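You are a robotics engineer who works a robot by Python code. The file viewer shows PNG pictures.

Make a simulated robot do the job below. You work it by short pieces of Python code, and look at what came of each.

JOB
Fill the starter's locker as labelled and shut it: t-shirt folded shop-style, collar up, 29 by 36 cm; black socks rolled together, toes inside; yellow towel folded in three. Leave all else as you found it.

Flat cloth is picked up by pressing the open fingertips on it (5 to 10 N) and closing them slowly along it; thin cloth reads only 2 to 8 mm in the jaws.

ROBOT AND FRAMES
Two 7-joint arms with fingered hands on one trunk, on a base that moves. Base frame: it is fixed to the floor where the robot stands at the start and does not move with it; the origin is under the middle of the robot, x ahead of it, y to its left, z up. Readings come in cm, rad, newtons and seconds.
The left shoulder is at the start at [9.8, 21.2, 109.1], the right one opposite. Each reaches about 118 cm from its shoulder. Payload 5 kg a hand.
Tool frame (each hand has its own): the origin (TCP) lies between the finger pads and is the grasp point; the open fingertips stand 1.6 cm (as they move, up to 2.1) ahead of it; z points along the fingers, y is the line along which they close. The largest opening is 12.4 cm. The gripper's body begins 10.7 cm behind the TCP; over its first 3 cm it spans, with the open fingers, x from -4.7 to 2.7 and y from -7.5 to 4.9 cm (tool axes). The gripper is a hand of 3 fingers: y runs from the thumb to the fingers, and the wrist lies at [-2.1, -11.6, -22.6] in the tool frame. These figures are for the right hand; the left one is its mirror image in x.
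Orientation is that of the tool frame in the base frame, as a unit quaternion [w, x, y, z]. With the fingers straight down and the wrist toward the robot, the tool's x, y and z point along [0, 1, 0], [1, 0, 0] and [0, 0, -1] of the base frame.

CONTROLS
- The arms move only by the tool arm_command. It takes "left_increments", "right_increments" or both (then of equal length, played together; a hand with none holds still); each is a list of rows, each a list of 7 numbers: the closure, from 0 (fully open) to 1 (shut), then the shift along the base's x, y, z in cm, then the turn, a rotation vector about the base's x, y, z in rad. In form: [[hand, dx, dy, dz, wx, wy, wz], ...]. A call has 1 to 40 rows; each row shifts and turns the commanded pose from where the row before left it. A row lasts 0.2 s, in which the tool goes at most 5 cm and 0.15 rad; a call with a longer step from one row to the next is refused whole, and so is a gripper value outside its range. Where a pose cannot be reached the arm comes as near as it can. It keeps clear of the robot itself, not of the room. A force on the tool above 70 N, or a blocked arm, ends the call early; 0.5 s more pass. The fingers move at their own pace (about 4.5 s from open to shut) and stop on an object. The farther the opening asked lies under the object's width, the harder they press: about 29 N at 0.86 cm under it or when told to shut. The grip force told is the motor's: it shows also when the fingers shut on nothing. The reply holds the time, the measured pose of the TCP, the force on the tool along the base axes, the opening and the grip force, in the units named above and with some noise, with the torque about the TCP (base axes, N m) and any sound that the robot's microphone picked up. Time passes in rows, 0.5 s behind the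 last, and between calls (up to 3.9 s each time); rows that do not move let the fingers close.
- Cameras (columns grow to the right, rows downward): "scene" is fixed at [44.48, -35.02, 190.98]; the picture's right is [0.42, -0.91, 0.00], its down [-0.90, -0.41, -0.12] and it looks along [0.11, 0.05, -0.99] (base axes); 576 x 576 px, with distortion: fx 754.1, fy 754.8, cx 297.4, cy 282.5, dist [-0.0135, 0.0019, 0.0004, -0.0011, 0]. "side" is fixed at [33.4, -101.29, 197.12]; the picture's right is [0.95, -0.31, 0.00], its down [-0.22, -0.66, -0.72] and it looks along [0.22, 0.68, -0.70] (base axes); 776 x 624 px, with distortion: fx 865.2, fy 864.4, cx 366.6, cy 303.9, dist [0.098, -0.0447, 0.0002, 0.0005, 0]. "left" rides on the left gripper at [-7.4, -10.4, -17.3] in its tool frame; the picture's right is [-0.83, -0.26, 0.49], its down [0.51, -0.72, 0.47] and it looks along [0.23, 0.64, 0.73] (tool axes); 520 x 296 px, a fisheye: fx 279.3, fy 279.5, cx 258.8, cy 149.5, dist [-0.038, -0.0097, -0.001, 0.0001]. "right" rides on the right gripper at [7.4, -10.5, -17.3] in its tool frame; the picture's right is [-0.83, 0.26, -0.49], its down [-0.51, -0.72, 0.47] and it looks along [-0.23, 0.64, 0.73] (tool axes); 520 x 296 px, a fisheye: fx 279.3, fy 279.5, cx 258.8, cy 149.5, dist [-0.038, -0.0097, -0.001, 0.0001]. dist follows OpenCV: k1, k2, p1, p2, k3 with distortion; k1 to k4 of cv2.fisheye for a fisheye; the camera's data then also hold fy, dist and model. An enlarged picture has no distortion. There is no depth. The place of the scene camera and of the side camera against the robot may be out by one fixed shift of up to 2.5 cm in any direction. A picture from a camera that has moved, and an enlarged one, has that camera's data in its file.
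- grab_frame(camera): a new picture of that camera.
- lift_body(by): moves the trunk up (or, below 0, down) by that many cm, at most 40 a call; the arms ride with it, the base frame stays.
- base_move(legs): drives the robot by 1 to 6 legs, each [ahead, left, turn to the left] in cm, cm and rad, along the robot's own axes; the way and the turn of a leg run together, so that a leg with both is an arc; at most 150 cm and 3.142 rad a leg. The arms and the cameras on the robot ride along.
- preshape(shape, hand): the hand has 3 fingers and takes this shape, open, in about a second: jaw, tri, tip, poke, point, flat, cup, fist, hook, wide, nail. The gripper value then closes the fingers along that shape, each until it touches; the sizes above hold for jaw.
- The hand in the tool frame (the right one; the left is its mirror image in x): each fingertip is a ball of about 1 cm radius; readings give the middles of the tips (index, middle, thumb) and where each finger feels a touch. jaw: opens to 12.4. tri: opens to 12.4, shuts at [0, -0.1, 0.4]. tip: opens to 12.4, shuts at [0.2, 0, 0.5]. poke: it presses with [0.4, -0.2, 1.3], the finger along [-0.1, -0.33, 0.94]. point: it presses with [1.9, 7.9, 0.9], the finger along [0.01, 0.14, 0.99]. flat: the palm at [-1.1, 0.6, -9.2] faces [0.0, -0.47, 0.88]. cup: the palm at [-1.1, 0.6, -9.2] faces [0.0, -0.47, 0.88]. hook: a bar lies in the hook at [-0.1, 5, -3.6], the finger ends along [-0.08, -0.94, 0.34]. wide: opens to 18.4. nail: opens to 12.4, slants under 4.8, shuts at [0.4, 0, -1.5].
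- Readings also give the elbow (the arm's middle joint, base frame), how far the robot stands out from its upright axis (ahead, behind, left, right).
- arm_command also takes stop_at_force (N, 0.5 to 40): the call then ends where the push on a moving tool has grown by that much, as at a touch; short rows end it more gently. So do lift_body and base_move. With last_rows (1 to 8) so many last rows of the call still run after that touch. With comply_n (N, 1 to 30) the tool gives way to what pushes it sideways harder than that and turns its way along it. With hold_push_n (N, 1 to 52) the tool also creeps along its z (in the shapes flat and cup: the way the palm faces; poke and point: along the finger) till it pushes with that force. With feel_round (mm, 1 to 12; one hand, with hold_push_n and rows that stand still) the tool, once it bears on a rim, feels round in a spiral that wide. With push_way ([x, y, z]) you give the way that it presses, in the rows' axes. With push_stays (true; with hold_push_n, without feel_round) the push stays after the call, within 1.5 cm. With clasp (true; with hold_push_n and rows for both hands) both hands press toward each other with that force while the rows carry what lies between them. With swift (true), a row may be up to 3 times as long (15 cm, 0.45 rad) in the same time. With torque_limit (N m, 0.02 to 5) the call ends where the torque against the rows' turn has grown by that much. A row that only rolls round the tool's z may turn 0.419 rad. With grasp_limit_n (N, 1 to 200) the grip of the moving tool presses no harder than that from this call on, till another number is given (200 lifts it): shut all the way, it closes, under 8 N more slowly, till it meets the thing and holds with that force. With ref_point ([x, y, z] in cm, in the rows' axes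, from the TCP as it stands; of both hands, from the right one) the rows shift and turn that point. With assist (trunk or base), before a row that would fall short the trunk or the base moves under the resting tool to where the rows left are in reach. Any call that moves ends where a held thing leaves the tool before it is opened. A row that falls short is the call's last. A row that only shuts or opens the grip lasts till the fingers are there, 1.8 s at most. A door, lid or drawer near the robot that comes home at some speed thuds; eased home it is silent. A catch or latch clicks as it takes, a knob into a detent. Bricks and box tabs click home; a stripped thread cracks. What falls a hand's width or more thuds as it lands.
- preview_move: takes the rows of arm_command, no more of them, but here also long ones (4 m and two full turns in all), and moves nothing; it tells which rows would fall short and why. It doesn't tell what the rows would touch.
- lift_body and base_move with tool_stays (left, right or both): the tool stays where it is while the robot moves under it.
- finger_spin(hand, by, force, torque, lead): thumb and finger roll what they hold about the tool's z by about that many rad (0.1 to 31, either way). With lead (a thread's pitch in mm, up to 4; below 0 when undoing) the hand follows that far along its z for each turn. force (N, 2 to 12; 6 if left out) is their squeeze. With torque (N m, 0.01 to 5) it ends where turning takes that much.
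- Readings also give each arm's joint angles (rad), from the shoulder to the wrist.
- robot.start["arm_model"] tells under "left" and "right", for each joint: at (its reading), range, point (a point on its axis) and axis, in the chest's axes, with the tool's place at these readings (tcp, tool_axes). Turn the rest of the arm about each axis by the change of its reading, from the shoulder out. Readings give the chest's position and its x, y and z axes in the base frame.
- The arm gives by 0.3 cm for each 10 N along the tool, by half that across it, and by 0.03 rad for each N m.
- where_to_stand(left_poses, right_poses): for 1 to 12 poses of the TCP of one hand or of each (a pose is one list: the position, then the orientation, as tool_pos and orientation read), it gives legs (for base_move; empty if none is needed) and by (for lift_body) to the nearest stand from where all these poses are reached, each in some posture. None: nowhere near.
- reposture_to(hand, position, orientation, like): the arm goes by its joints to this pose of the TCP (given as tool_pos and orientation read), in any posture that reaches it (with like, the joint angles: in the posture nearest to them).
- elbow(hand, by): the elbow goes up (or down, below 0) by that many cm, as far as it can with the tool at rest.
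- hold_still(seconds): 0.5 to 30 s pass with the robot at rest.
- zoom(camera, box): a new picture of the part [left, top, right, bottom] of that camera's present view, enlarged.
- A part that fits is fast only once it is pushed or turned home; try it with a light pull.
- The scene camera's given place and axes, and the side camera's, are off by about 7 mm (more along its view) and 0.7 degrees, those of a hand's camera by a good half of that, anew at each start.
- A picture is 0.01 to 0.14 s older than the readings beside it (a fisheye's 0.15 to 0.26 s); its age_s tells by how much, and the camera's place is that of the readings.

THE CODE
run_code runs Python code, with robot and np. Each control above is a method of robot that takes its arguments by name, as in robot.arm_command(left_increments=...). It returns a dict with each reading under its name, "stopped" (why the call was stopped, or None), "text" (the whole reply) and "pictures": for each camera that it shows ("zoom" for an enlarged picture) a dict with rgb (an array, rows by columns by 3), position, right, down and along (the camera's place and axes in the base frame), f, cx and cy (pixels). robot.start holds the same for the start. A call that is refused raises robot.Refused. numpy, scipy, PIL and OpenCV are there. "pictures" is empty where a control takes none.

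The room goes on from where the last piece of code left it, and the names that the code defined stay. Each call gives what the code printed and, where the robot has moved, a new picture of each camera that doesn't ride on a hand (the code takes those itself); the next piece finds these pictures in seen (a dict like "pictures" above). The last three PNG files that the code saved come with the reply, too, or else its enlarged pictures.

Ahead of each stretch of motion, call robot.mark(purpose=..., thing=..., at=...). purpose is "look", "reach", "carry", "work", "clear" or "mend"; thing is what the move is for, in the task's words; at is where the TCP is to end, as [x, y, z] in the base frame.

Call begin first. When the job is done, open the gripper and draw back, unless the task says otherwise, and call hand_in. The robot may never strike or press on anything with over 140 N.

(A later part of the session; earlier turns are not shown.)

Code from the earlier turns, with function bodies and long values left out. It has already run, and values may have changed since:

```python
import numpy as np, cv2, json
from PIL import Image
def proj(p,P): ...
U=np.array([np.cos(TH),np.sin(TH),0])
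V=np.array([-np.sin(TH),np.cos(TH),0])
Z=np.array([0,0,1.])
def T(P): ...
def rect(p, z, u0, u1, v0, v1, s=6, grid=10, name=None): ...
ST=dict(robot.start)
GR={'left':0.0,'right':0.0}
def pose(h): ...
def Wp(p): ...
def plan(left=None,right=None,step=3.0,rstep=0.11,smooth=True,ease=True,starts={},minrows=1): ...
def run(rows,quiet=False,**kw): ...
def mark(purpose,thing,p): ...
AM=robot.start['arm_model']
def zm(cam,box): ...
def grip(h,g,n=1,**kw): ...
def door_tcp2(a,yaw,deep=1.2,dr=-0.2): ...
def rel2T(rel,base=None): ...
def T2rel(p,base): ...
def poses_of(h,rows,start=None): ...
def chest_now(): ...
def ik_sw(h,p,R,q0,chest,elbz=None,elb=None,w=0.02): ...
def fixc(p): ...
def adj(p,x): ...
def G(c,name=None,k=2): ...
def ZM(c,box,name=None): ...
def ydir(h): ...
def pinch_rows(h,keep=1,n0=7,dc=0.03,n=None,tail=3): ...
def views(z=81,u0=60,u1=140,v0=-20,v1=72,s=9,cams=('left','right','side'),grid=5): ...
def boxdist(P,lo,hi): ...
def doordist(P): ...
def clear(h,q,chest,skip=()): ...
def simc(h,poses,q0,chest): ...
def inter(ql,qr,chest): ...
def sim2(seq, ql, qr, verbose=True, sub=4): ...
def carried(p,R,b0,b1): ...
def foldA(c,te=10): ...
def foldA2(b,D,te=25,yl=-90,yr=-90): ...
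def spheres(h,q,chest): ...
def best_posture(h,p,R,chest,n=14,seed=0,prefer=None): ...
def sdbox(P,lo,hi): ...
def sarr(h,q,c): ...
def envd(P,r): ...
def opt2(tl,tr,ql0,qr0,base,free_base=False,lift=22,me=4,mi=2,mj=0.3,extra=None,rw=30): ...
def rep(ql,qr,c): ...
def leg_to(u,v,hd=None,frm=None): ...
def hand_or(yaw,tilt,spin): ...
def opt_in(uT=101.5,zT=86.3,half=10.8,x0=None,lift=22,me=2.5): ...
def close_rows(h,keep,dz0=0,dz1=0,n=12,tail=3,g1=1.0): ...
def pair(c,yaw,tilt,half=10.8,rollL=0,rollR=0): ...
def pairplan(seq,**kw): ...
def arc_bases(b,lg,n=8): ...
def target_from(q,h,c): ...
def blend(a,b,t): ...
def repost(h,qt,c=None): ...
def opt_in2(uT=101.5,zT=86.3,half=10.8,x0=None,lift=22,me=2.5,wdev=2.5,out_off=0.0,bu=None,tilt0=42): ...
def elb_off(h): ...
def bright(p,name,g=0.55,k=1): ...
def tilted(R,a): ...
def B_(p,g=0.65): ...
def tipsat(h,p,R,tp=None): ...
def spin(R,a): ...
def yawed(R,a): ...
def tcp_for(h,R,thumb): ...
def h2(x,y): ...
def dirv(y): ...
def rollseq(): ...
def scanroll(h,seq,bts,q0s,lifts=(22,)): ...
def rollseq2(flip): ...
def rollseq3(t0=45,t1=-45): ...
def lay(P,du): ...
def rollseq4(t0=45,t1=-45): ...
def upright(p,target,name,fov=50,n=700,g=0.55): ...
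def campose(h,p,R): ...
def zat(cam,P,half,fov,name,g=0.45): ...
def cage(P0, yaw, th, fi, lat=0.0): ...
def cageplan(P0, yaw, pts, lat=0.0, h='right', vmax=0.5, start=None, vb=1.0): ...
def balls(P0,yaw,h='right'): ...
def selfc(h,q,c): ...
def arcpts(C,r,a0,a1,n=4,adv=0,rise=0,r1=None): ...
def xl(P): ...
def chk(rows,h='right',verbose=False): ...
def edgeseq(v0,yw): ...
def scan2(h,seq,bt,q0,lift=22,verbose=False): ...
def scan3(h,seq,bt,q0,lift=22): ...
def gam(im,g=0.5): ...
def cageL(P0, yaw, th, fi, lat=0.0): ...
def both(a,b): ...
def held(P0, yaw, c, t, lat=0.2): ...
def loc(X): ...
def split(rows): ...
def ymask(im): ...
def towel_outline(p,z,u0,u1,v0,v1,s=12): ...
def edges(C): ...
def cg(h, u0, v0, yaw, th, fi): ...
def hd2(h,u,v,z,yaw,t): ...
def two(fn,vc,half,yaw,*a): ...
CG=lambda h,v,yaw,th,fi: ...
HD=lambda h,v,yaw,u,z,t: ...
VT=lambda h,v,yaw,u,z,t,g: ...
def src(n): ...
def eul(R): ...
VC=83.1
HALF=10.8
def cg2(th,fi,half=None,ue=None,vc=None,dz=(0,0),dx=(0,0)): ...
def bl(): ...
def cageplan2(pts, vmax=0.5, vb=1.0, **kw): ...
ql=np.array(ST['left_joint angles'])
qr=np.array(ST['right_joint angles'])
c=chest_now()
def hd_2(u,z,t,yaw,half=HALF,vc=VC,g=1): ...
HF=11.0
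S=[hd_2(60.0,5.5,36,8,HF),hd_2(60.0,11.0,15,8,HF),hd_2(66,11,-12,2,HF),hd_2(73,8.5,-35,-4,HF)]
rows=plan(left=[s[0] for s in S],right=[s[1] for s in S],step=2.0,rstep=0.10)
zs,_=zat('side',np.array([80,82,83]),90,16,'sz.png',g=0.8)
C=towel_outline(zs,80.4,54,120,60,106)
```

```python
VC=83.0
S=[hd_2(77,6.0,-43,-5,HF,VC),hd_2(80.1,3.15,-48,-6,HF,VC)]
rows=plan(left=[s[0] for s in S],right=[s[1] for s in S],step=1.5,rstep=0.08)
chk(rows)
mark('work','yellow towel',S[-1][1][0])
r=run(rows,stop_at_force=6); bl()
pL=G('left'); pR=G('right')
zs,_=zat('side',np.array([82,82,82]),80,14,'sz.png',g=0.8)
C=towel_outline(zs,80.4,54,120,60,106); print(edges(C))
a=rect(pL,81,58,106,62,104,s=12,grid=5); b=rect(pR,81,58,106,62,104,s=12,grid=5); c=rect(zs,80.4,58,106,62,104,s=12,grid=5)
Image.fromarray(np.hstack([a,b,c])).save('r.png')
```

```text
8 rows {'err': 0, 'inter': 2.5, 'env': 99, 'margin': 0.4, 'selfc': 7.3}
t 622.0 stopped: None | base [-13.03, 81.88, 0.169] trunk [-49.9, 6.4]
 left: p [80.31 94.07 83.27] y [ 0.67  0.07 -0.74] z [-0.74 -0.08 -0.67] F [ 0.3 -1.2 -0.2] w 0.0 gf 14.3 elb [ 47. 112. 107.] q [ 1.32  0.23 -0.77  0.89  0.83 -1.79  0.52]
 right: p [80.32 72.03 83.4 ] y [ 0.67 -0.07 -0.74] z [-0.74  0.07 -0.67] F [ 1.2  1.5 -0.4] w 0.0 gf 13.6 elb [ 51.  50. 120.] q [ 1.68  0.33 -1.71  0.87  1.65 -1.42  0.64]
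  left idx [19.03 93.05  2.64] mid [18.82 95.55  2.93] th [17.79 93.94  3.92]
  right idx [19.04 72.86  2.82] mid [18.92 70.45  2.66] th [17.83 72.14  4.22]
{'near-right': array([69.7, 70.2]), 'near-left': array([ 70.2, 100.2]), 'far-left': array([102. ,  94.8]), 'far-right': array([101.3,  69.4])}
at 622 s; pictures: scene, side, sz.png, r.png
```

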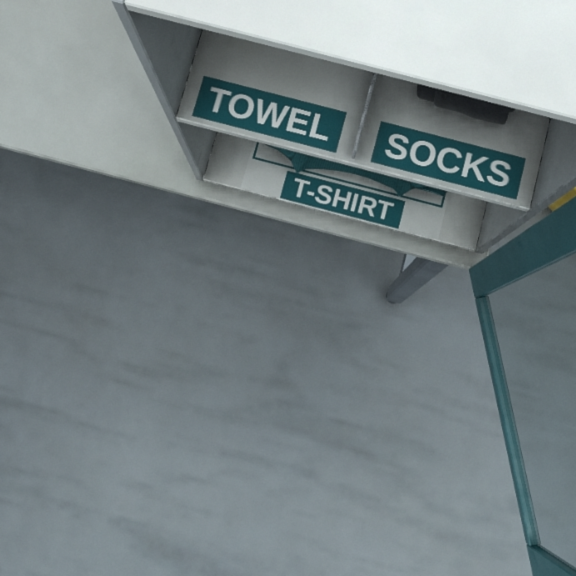

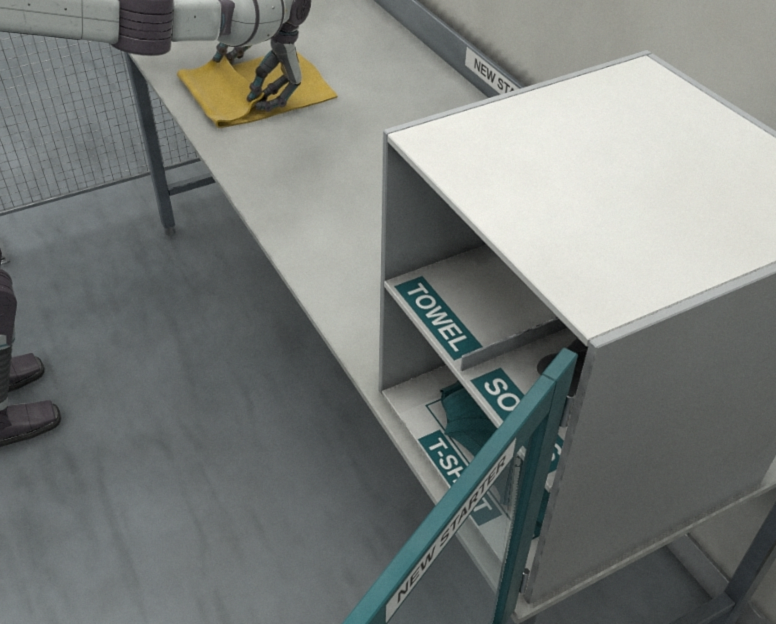

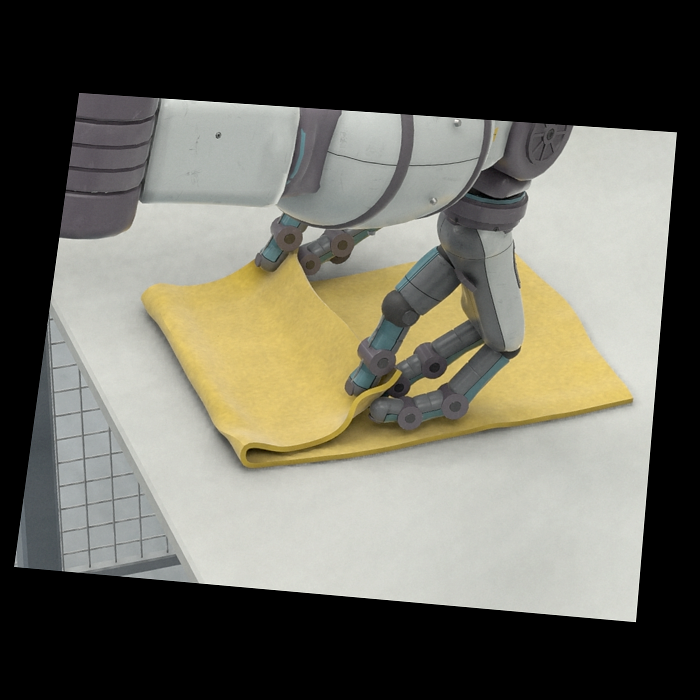

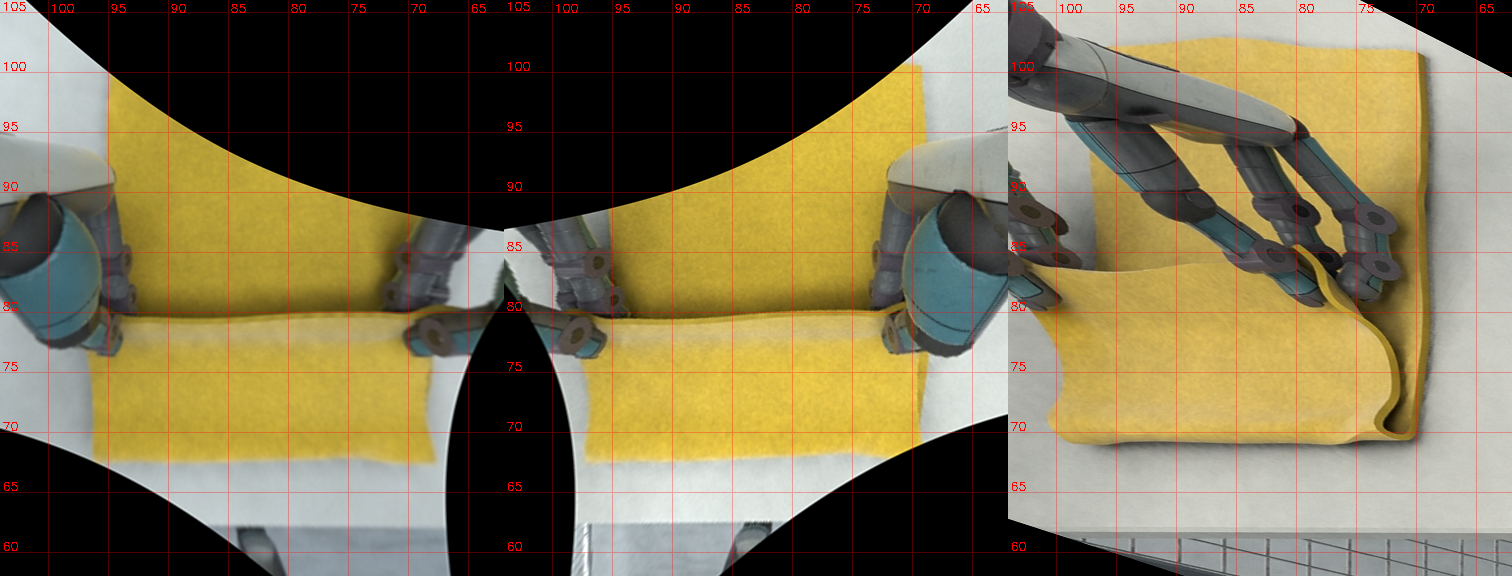

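```python
def cgx(vL,vR,yaw,th,fi,du=(0,0),dz=(0,0)):
    # th, fi in (u,z); v = line of the hand at the middle of thumb and fingers
    um=(th[0]+fi[0])/2; out=[]
    for k,(h,v,y) in enumerate((('left',vL,-yaw),('right',vR,yaw))):
        p,R,g=cg(h,um+du[k],v,y,(th[0]-um,th[1]),(fi[0]-um,fi[1])); out.append((p+[0,0,dz[k]],R,g))
    return out
def pathx(pts,vmax=0.5,vb=1.0,**kw):
    # pts: (vL,vR,yaw,th_u,th_z,fi_u,fi_z[,vb])
    cur={h:pose(h) for h in('left','right')}; rows={'left_increments':[],'right_increments':[]}
    f=lambda a: cgx(a[0],a[1],a[2],a[3:5],a[5:7],du=(a[8],a[9]) if len(a)>8 else (0,0),**kw)
    A=[np.array(p,float) for p in pts]
    for a,b in zip(A[:-1],A[1:]):
        ca,cb=f(a)[1],f(b)[1]; v=b[7] if len(b)>7 else vb
        n=int(np.ceil(max(abs(cb[2]-ca[2])*12.25/vmax,(cb[1]*ca[1].inv()).magnitude()/0.11,np.linalg.norm((b-a)[3:5])/v,np.linalg.norm((b-a)[5:7])/v,1)))
        for k in range(1,n+1):
            for h,(q,Rq,gq) in zip(('left','right'),f(a+(b-a)*k/n)):
                p,R=cur[h]; rows[h+'_increments'].append([gq,*map(float,Wp(q-p)),*map(float,(Rq*R.inv()).as_rotvec())]); cur[h]=(q,Rq)
    return rows
pts=[(94.0,72.0,-6,79.36,3.97,80.84,2.33,1,0,0),
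     (94.0,72.0,-5,79.6,4.9,83.2,2.6,0.6,0,0),
     (93.9,72.0,-1,81.6,5.5,86.8,3.2,1.0,0,0),
     (93.2,71.8,6,89,5.3,95.6,4.2,2.2,0.2,-0.1),
     (92.7,71.7,8,94.9,3.7,102.4,3.2,1.8,0.35,-0.35)]
rows=pathx(pts)
print([np.round(x,2) for x in rows['right_increments'][:3]])
chk(rows,verbose=True)
print(robot.preview_move(**rows)['text'][:300])
```

```text
[array([ 0.96,  0.33,  0.  ,  0.08,  0.01, -0.09, -0.  ]), array([ 0.93,  0.24,  0.04,  0.14,  0.  , -0.06,  0.  ]), array([ 0.89,  0.24,  0.04,  0.13,  0.  , -0.05,  0.  ])]
18 rows {'err': 0, 'inter': 1.8, 'env': 99, 'margin': 0.38, 'selfc': 7.1}
   left [99.03 92.7  83.77] q [ 1.49  0.31 -1.23  0.86  0.88 -0.93  0.47] elb [ 50. 115. 113.] wr [ 89.4  96.2 107. ] m0.71 j2 {}
   right [98.33 71.7  83.77] q [ 1.7   0.34 -1.74  0.9   1.22 -0.75  0.62] elb [ 51.  49. 121.] wr [ 88.7  68.2 107. ] m0.74 j2 {}
   inter (3.9, 'cam', 'cam')
every row is in reach
left fingertips at the last pose, as now bent (base frame): [[81.9, 107.5, 83.3], [81.7, 110.0, 83.5], [80.2, 108.4, 83.4]]
right fingertips at the last pose, as now bent (base frame): [[84.6, 88.6, 83.1], [85.5, 86.3, 83.2], [83.2, 87.3, 83.4]]
at 622 s; pictures: scene, side
```

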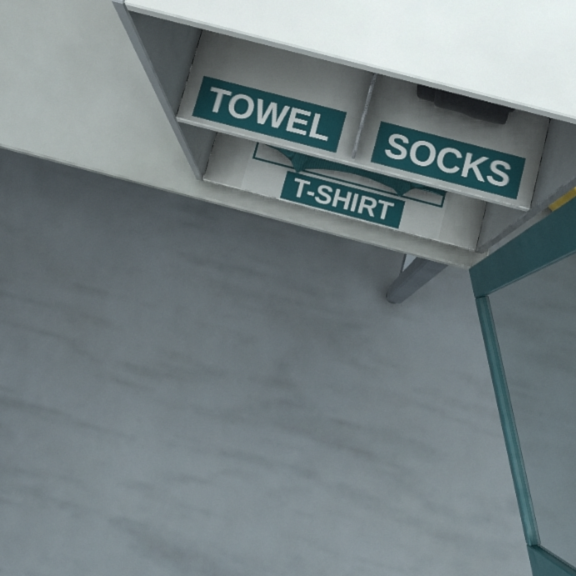

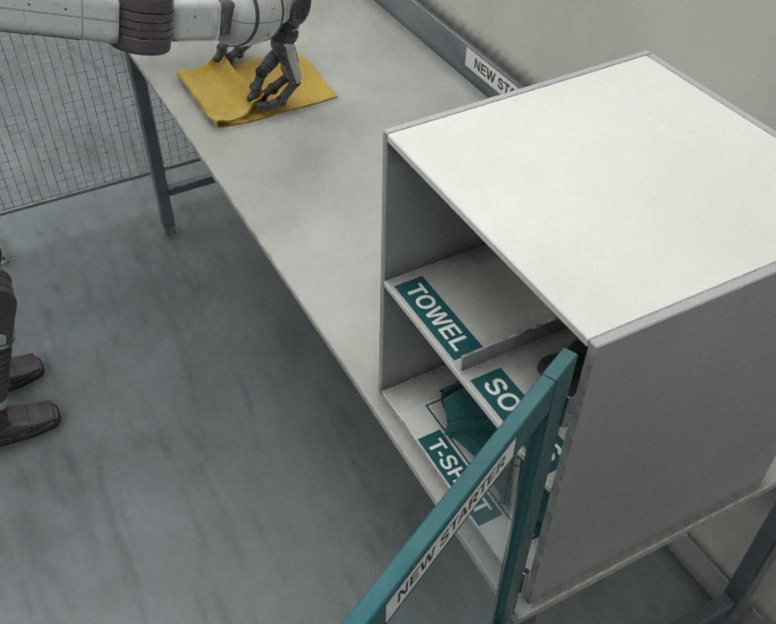

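```python
for h in('left','right'):
    rr=rows[h+'_increments']
    rows[h+'_increments']=[[0.9,0,0,0,0,0,0]]*2+[[min(x[0],0.9)]+x[1:] for x in rr]
mark('reach','yellow towel',np.array([98.3,71.7,83.8]))
r=run(rows); bl()
pL=G('left'); pR=G('right')
zs,_=zat('side',np.array([85,82,82]),80,14,'sz.png',g=0.8)
a=rect(pL,80.4,62,110,62,104,s=12,grid=5); b=rect(pR,80.4,62,110,62,104,s=12,grid=5); c=rect(zs,80.6,62,110,62,104,s=12,grid=5)
Image.fromarray(np.hstack([a,b,c])).save('r.png')
```

```text
t 627.4 stopped: None | base [-13.04, 81.88, 0.169] trunk [-49.9, 6.4]
 left: p [99.03 92.73 83.79] y [ 0.99 -0.14 -0.07] z [-0.07  0.01 -1.  ] F [-0.2  0.1 -0.3] w 5.43 gf 0.1 elb [ 48. 112. 108.] q [ 1.35  0.22 -0.81  0.86  0.59 -1.05  0.32]
 right: p [98.39 71.67 83.79] y [ 0.99  0.13 -0.07] z [-0.07 -0.01 -1.  ] F [0.7 0.7 0.5] w 5.44 gf 0.1 elb [ 51.  49. 121.] q [ 1.71  0.34 -1.75  0.89  1.24 -0.74  0.62]
  left idx [41.26 91.33  3.12] mid [41.6  93.88  3.09] th [33.92 93.25  3.79]
  right idx [40.59 73.13  3.12] mid [40.88 70.65  3.23] th [33.36 71.13  3.92]
at 627 s; pictures: scene, side, sz.png, r.png
```

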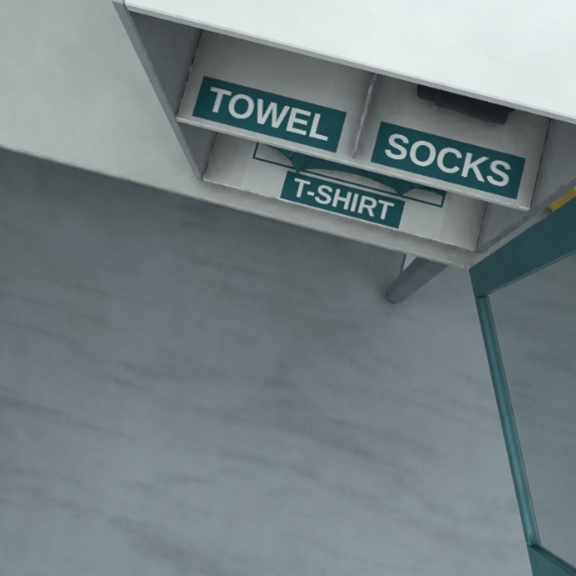

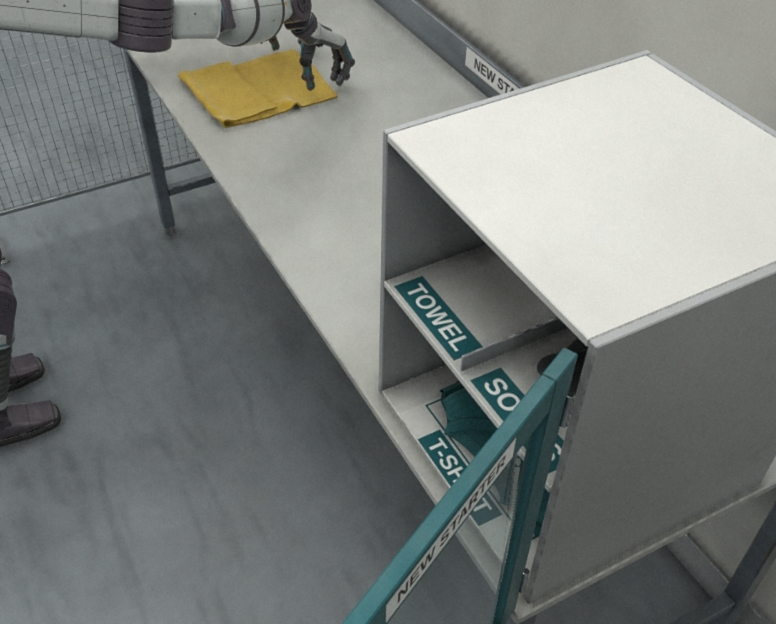

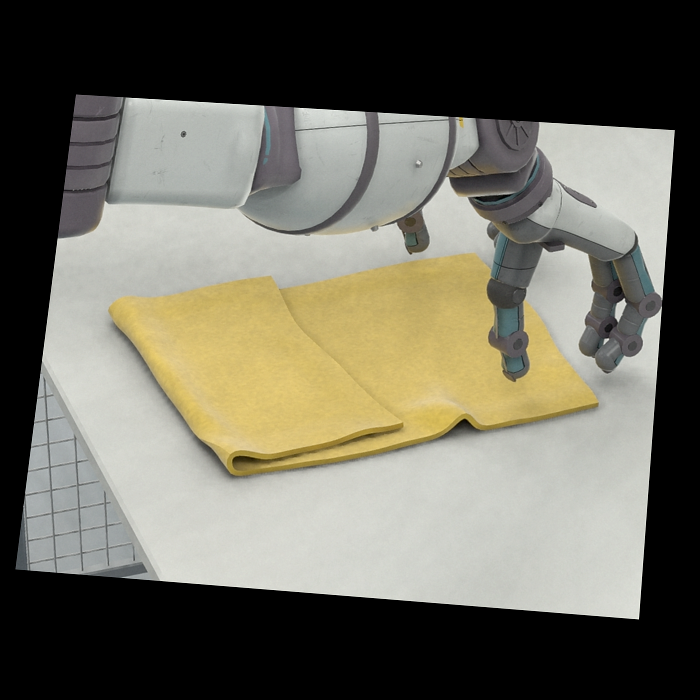

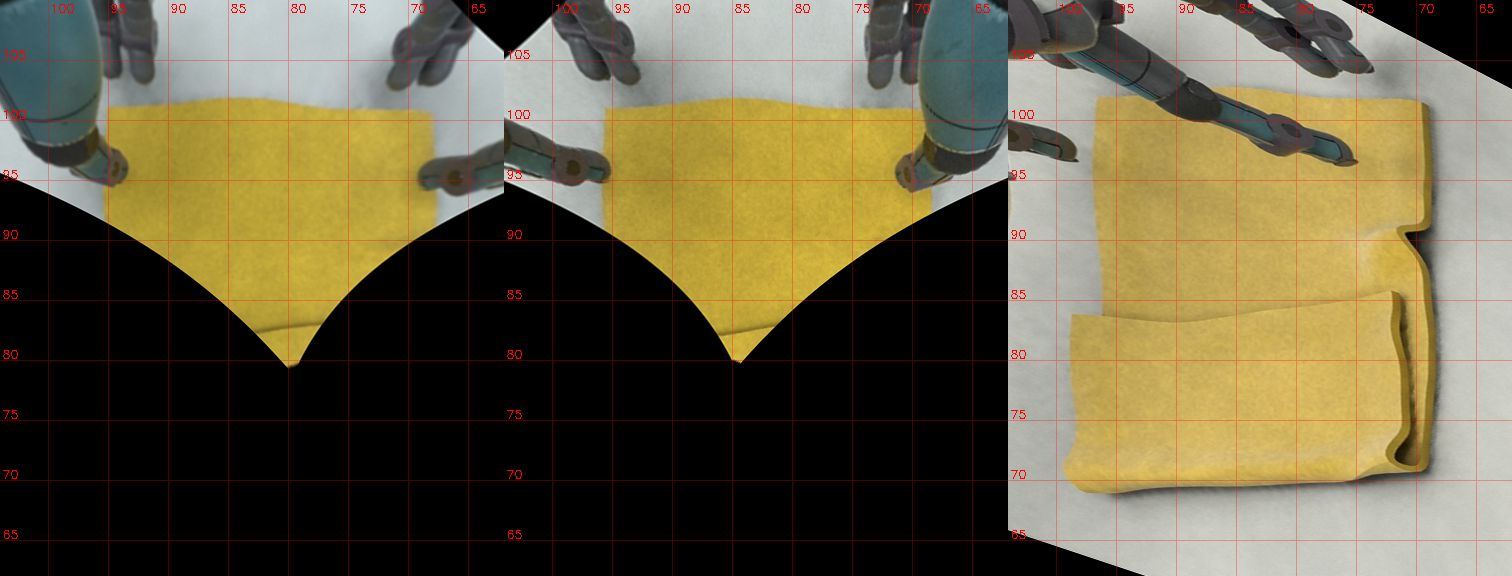

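```python
rows=pathx([(92.7,71.7,8,94.9,3.7,102.4,3.2,1.8,0.35,-0.35),(92.5,71.5,8,94.9,1.6,102.4,1.45,0.7,0.1,0.0)])
mark('reach','yellow towel',np.array([98.6,71.5,81.6]))
r=run(rows,quiet=True); print(r['stopped'],[T(ST[h+'_force']).round(1) for h in('left','right')]); bl()
rows={h+'_increments':[[GR[h],0,0,0,0,0,0]]*6 for h in('left','right')}
r=run(rows,hold_push_n=5); bl()
print(r['text'][-900:])
pL=G('left','L.png'); pR=G('right','R.png')
zs,_=zat('side',np.array([96,80,82]),50,9,'sz.png',g=0.8)
```

```text
None [array([-0.2, -0.2,  0.8]), array([0.9, 0.3, 1.2])]
  left idx [41.02 90.98  1.45] mid [41.39 93.52  1.4 ] th [33.67 92.95  1.72]
  right idx [40.9  72.93  1.33] mid [41.2  70.45  1.43] th [33.66 70.86  1.74]
t 630.5 stopped: None | base [-13.03, 81.89, 0.169] trunk [-49.9, 6.4]
 left: p [98.73 92.39 81.87] y [ 0.99 -0.14 -0.02] z [-0.02  0.   -1.  ] F [ 0.7 -0.3  3.9] w 5.42 gf 0.1 elb [ 47. 112. 106.] q [ 1.31  0.23 -0.81  0.89  0.56 -0.99  0.34]
 right: p [98.63 71.43 81.65] y [ 0.99  0.14 -0.02] z [-0.02  0.   -1.  ] F [1.4 0.4 4.2] w 5.5 gf 0.1 elb [ 51.  49. 119.] q [ 1.67  0.35 -1.76  0.89  1.17 -0.67  0.65]
  > right_touch: [[1.39, 3.87, 1.58], -, -]
  left idx [40.98 90.96  1.38] mid [41.35 93.5   1.34] th [33.64 92.86  1.63]
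  right idx [40.85 72.92  1.17] mid [41.15 70.44  1.27] th [33.61 70.85  1.59]
39]
left_elbow: [26.69, 118.59, 106.41]
right_tool_pos: [84.73, 87.47, 81.65]
right_orientation: [-0.008, 0.586, 0.81, -0.006]
right_force: [1.3, 0.6, 4.2]
right_mean force: [1.21, 0.53, 3.41]
right_ft_torque: [-0.13, 0.24, 0.04]
right_grip_width: 5.5
right_grip_force: 0.1
right_shape: jaw
right_fingertips: [[0.97, 3.71, 0.51], [-1.53, 3.65, 0.4], [-0.04, -3.76, 0.23]]
right_touch: [[1.39, 3.87, 1.58], -, -]
right_joint angles: [1.672, 0.347, -1.756, 0.89, 1.173, -0.672, 0.654]
right_elbow: [41.79, 56.72, 119.48]
left joints allow a turn about the tool's z of: [0.698, -1.222]
right joints allow a turn about the tool's z of: [1.222, -0.698]
trunk travel left (down, up): [-49.9, 6.4]
robot x, y, heading: [-13.03, 81.89, 0.169]
stands out: [106.0, 26.0, 39.0, 43.0]
chest position: [-9.98, 82.47, 131.91]
chest axes: [[0.9286, 0.1582, -0.3357], [-0.1679, 0.9858, 0.0], [0.3309, 0.0564, 0.942]]
at 631 s; pictures: scene, side, L.png, R.png, sz.png
```

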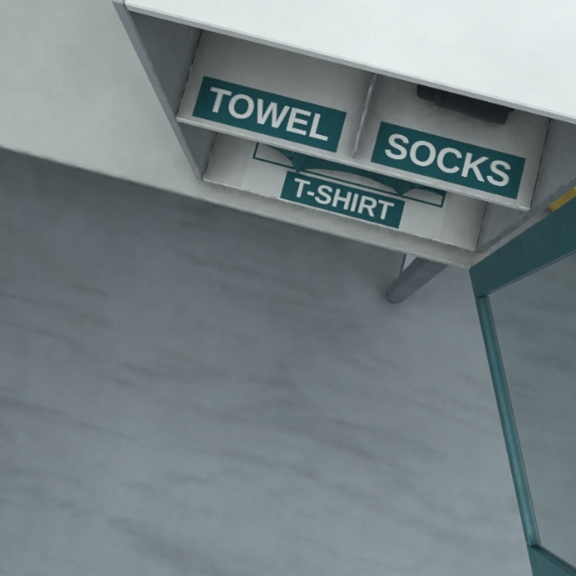

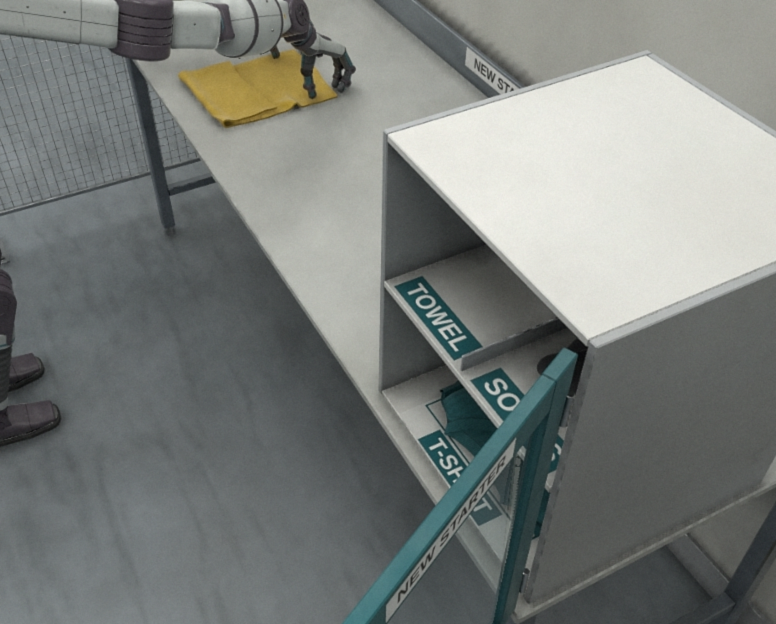

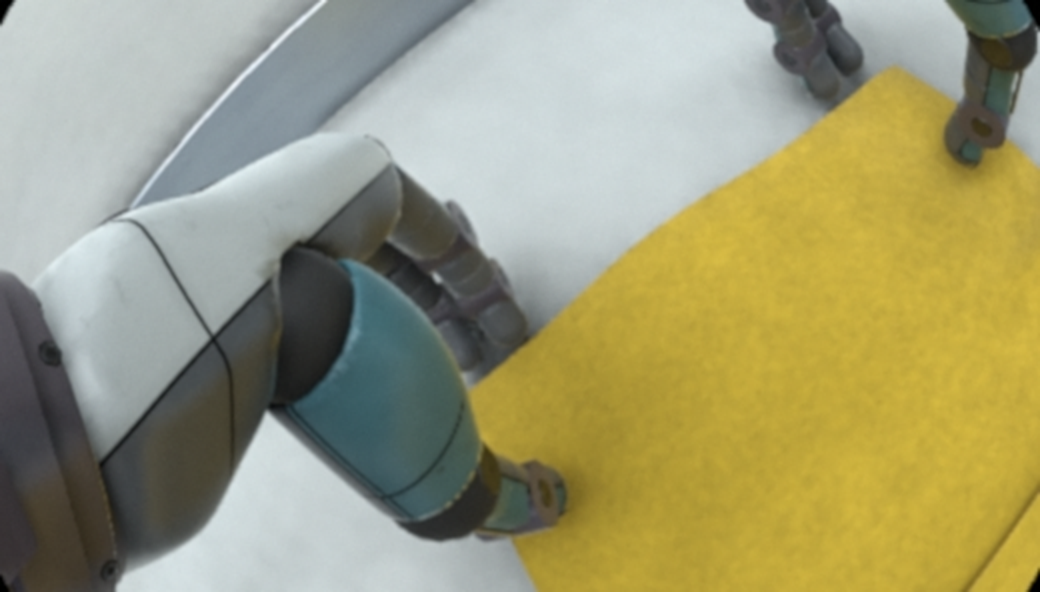

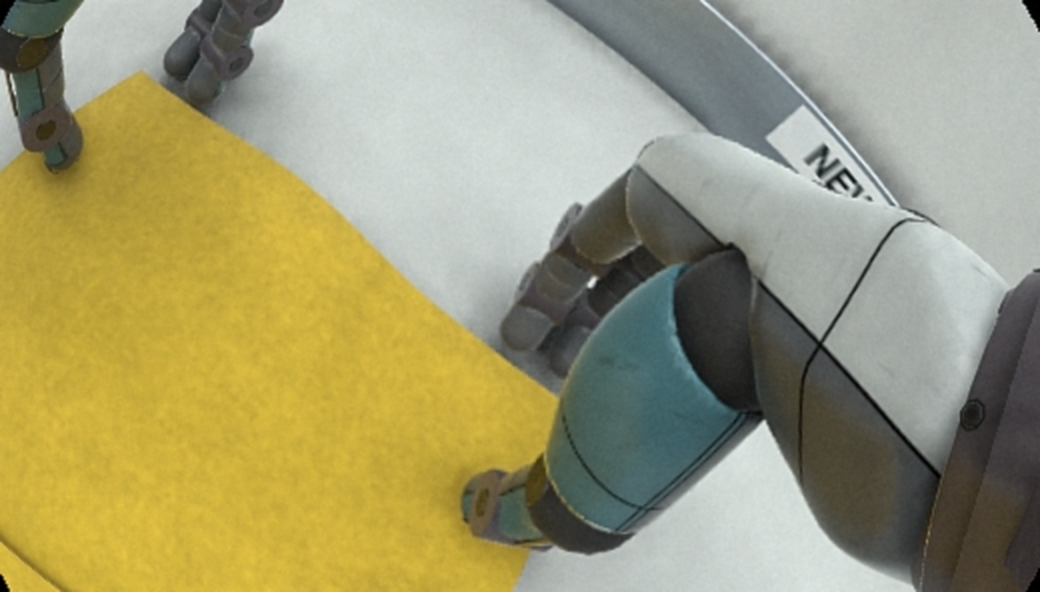

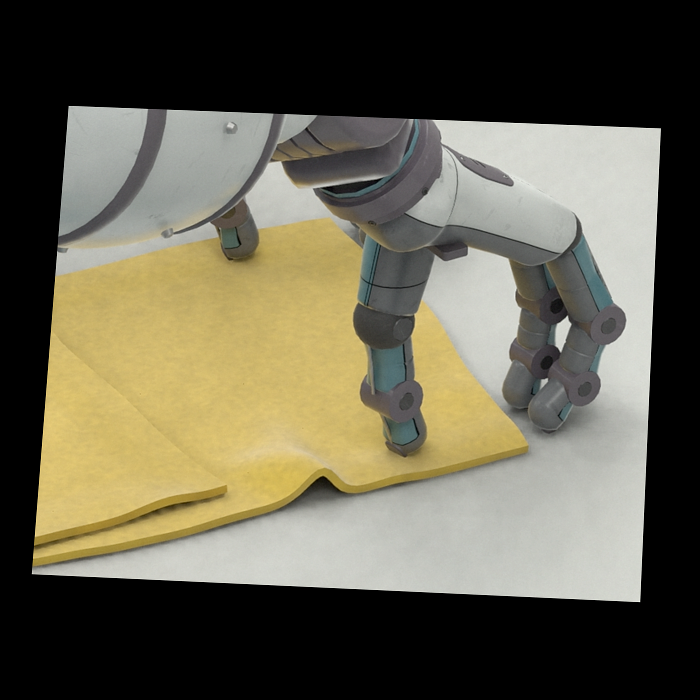

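```python
rows={h+'_increments':pinch_rows(h,keep=-1,n0=3,n=14,tail=3) for h in('left','right')}
mark('work','yellow towel',np.array([96,71.1,81.7]))
r=run(rows,hold_push_n=5.5); bl()
pL=G('left','L.png'); pR=G('right','R.png')
zs,_=zat('side',np.array([94,80,82]),50,9,'sz.png',g=0.8)
```

```text
t 635.1 stopped: None | base [-13.03, 81.89, 0.169] trunk [-49.9, 6.4]
 left: p [96.15 92.75 81.76] y [ 0.99 -0.14 -0.01] z [-0.01 -0.   -1.  ] F [ 1.6 -1.   6.8] w 0.69 gf 13.8 elb [ 45. 115. 104.] q [ 1.25  0.28 -0.81  1.03  0.54 -1.03  0.39]
 right: p [96.06 71.12 81.56] y [ 0.99  0.14 -0.01] z [-0.01  0.   -1.  ] F [2.2 0.9 6.8] w 1.12 gf 14.4 elb [ 50.  45. 120.] q [ 1.67  0.41 -1.76  1.03  1.07 -0.69  0.77]
  > right_touch: [[1.38, 1.44, 1.66], -, -]
  left idx [35.95 91.72  1.33] mid [36.15 94.14  1.43] th [33.97 92.78  1.67]
  right idx [36.01 72.17  1.21] mid [36.39 69.91  1.1 ] th [33.79 71.31  1.51]
at 635 s; pictures: scene, side, L.png, R.png, sz.png
```

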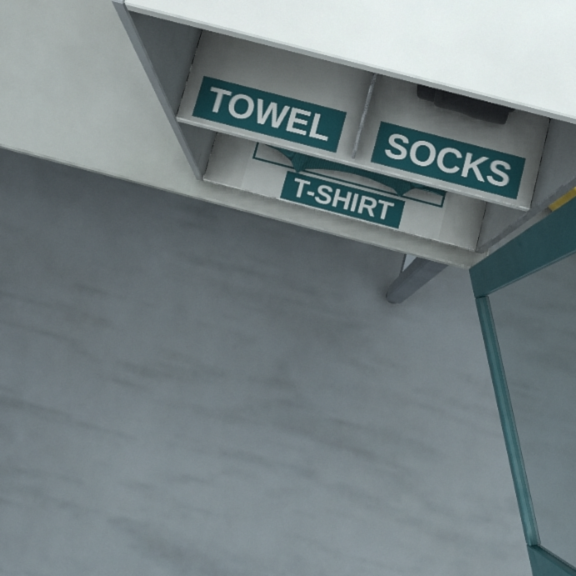

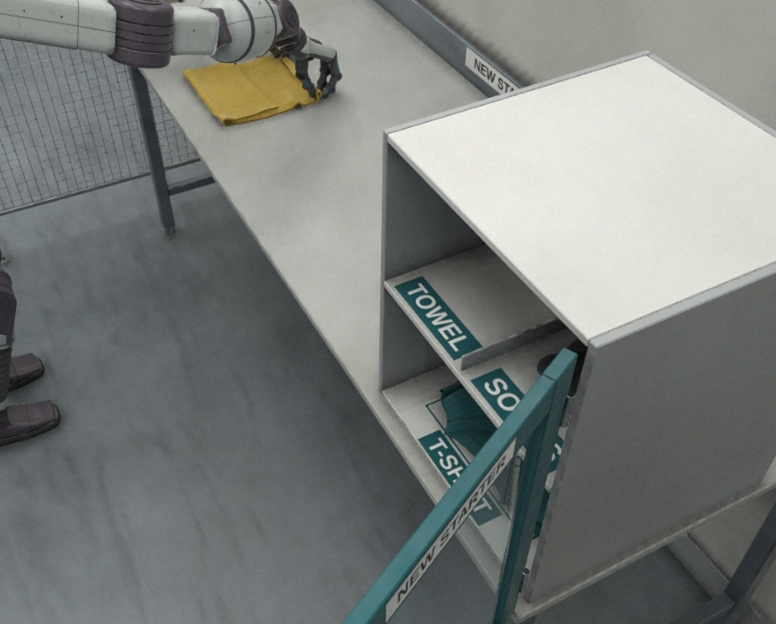

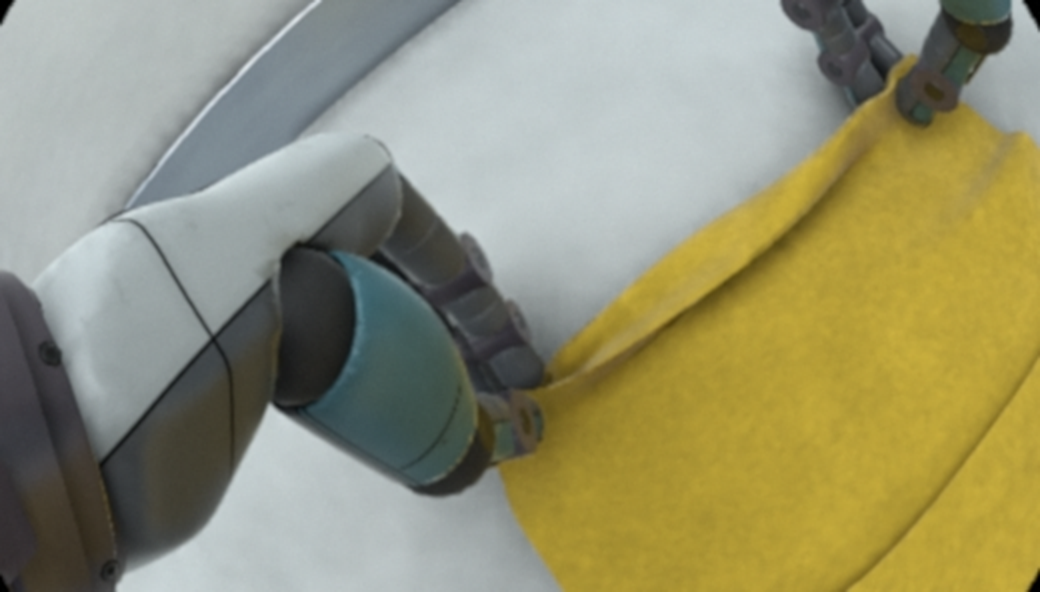

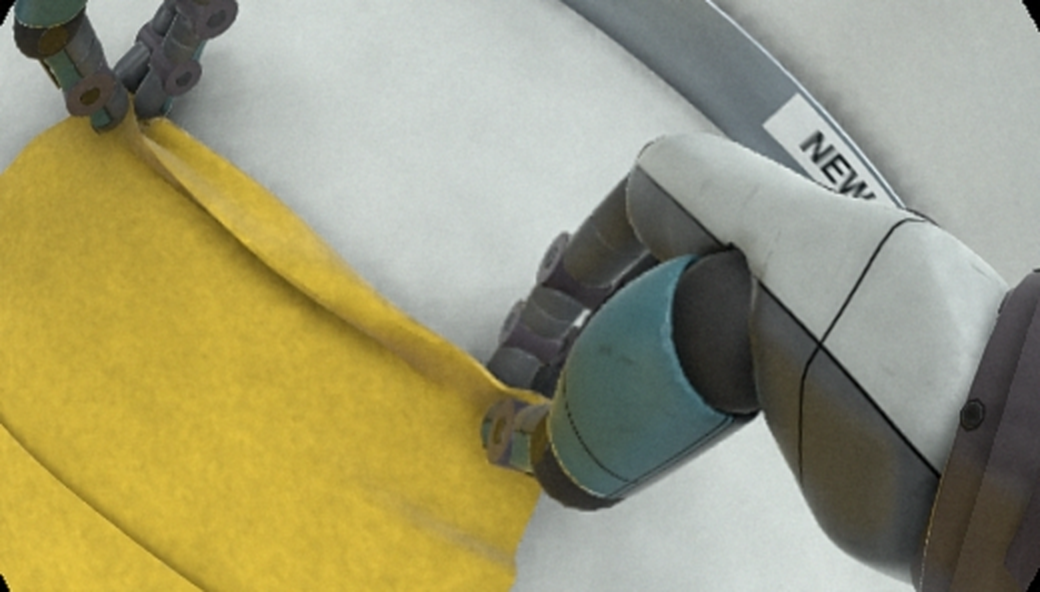

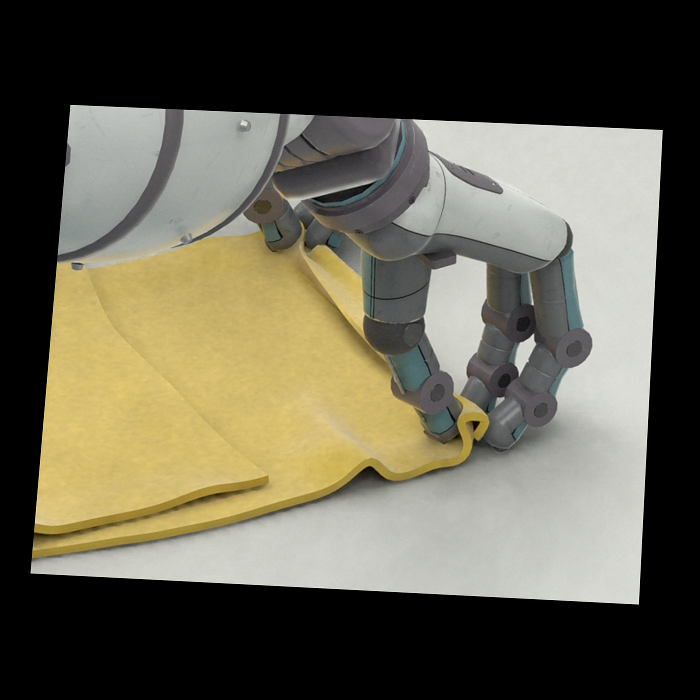

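```python
def hd_x(u,z,t,yaw,vL,vR,du=(0,0)):
    L=hd2('left',u+du[0],vL,z,-yaw,t);Rr=hd2('right',u+du[1],vR,z,yaw,t);return L,Rr
S=[hd_x(95.2,5.0,3,8,92.8,71.1,(0,0)),hd_x(91.0,9.3,10,8,92.9,71.2,(-0.2,0.2)),hd_x(85.0,11.0,20,8,93.1,71.4,(-0.5,0.5)),hd_x(79.0,9.0,31,8,93.3,71.6,(-0.7,0.7)),hd_x(75.7,5.6,38,8,93.45,71.7,(-0.8,0.8))]
rows=plan(left=[s[0] for s in S],right=[s[1] for s in S],step=2.0,rstep=0.10)
chk(rows)
mark('work','yellow towel',S[-1][1][0])
r=run(rows); bl()
pL=G('left','L.png'); pR=G('right','R.png')
zs,_=zat('side',np.array([78,82,82]),70,12,'sz.png',g=0.8)
```

```text
16 rows {'err': 0, 'inter': 5.1, 'env': 99, 'margin': 0.56, 'selfc': 6.9}
t 639.4 stopped: None | base [-13.04, 81.89, 0.169] trunk [-49.9, 6.4]
 left: p [74.63 93.51 85.33] y [ 0.78 -0.11  0.61] z [ 0.61 -0.09 -0.79] F [-0.6 -0.6 -0.5] w 0.61 gf 14.2 elb [ 19. 128.  91.] q [ 0.57  0.56 -0.65  1.94 -0.36 -0.75  0.98]
 right: p [76.24 71.57 85.39] y [0.79 0.11 0.61] z [ 0.6   0.08 -0.79] F [-0.1  0.7  2. ] w 1.06 gf 13.7 elb [ 36.  29. 112.] q [ 1.33  0.82 -1.64  1.91 -0.43 -1.01  1.77]
  left idx [14.38 92.66  5.76] mid [14.42 94.91  5.75] th [12.75 93.49  4.86]
  right idx [16.21 72.59  6.01] mid [16.55 70.27  6.04] th [14.33 71.74  4.88]
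at 639 s; pictures: scene, side, L.png, R.png, sz.png
```

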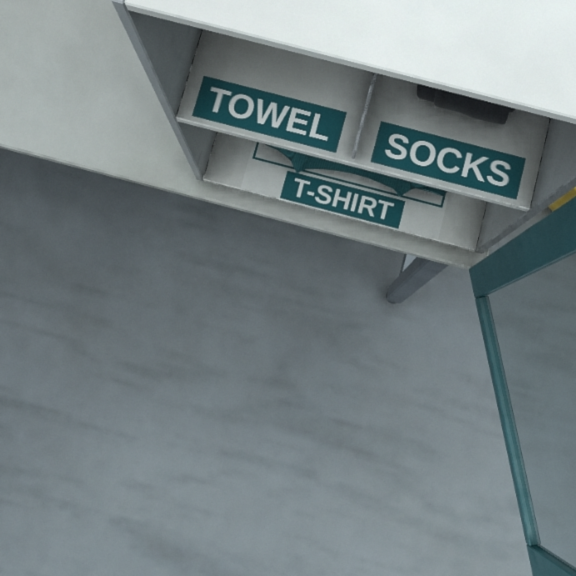

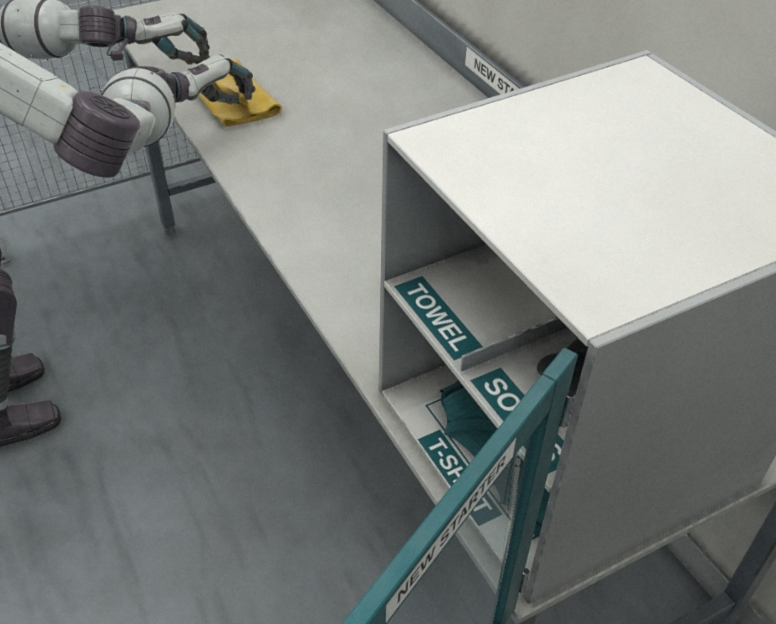

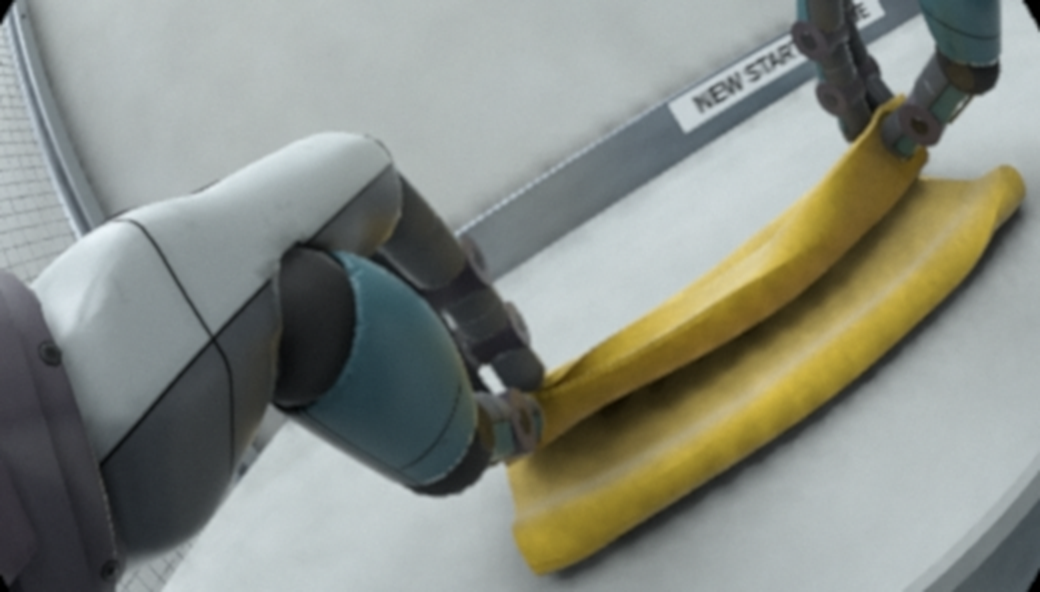

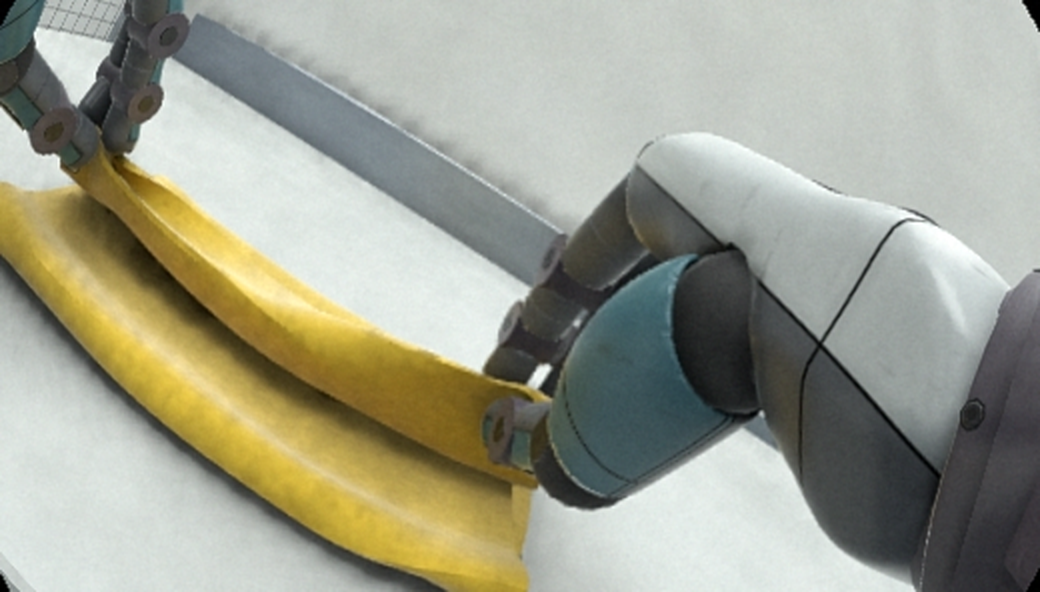

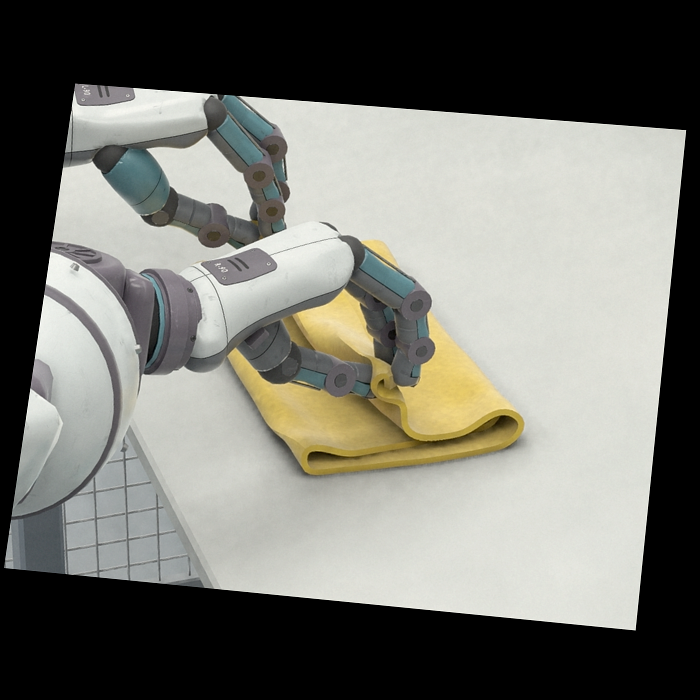

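```python
def sect(p,v,u0,u1,z0,z1,s=40,name=None):
    us=u0+np.arange(int((u1-u0)*s))/s; zs_=z1-np.arange(int((z1-z0)*s))/s
    zz,uu=np.meshgrid(zs_,us,indexing='ij')
    P=uu[...,None]*U+v*V+zz[...,None]*Z
    q=proj(p,P.reshape(-1,3)).reshape(*uu.shape,2).astype(np.float32)
    im=cv2.remap(np.ascontiguousarray(p['rgb']),q[...,0],q[...,1],cv2.INTER_CUBIC); ov=im.copy()
    for u in np.arange(np.ceil(u0/2)*2,u1,2):
        x=int((u-u0)*s); cv2.line(ov,(x,0),(x,im.shape[0]),(255,0,0),1); cv2.putText(im,f'{u:g}',(x+2,12),0,0.45,(255,0,0),1); cv2.putText(ov,f'{u:g}',(x+2,12),0,0.45,(255,0,0),1)
    for z in np.arange(np.ceil(z0/2)*2,z1,2):
        y=int((z1-z)*s); cv2.line(ov,(0,y),(im.shape[1],y),(255,0,0),1); cv2.putText(im,f'{z:g}',(2,y-2),0,0.45,(255,0,0),1); cv2.putText(ov,f'{z:g}',(2,y-2),0,0.45,(255,0,0),1)
    im=cv2.addWeighted(im,0.75,ov,0.25,0)
    if name: Image.fromarray(im).save(name)
    return im
z2,_=zat('side',np.array([78,72,82]),50,8,'sz.png',g=0.8)
sect(z2,69.9,66,92,77,91,45,'sec.png')
a=rect(pL,81,62,92,62,104,s=12,grid=5); b=rect(pR,81,62,92,62,104,s=12,grid=5); c=rect(zs,81.5,62,92,62,104,s=12,grid=5)
Image.fromarray(np.hstack([a,b,c])).save('r.png')
```

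```text
at 639 s; pictures: sz.png, sec.png, r.png
```

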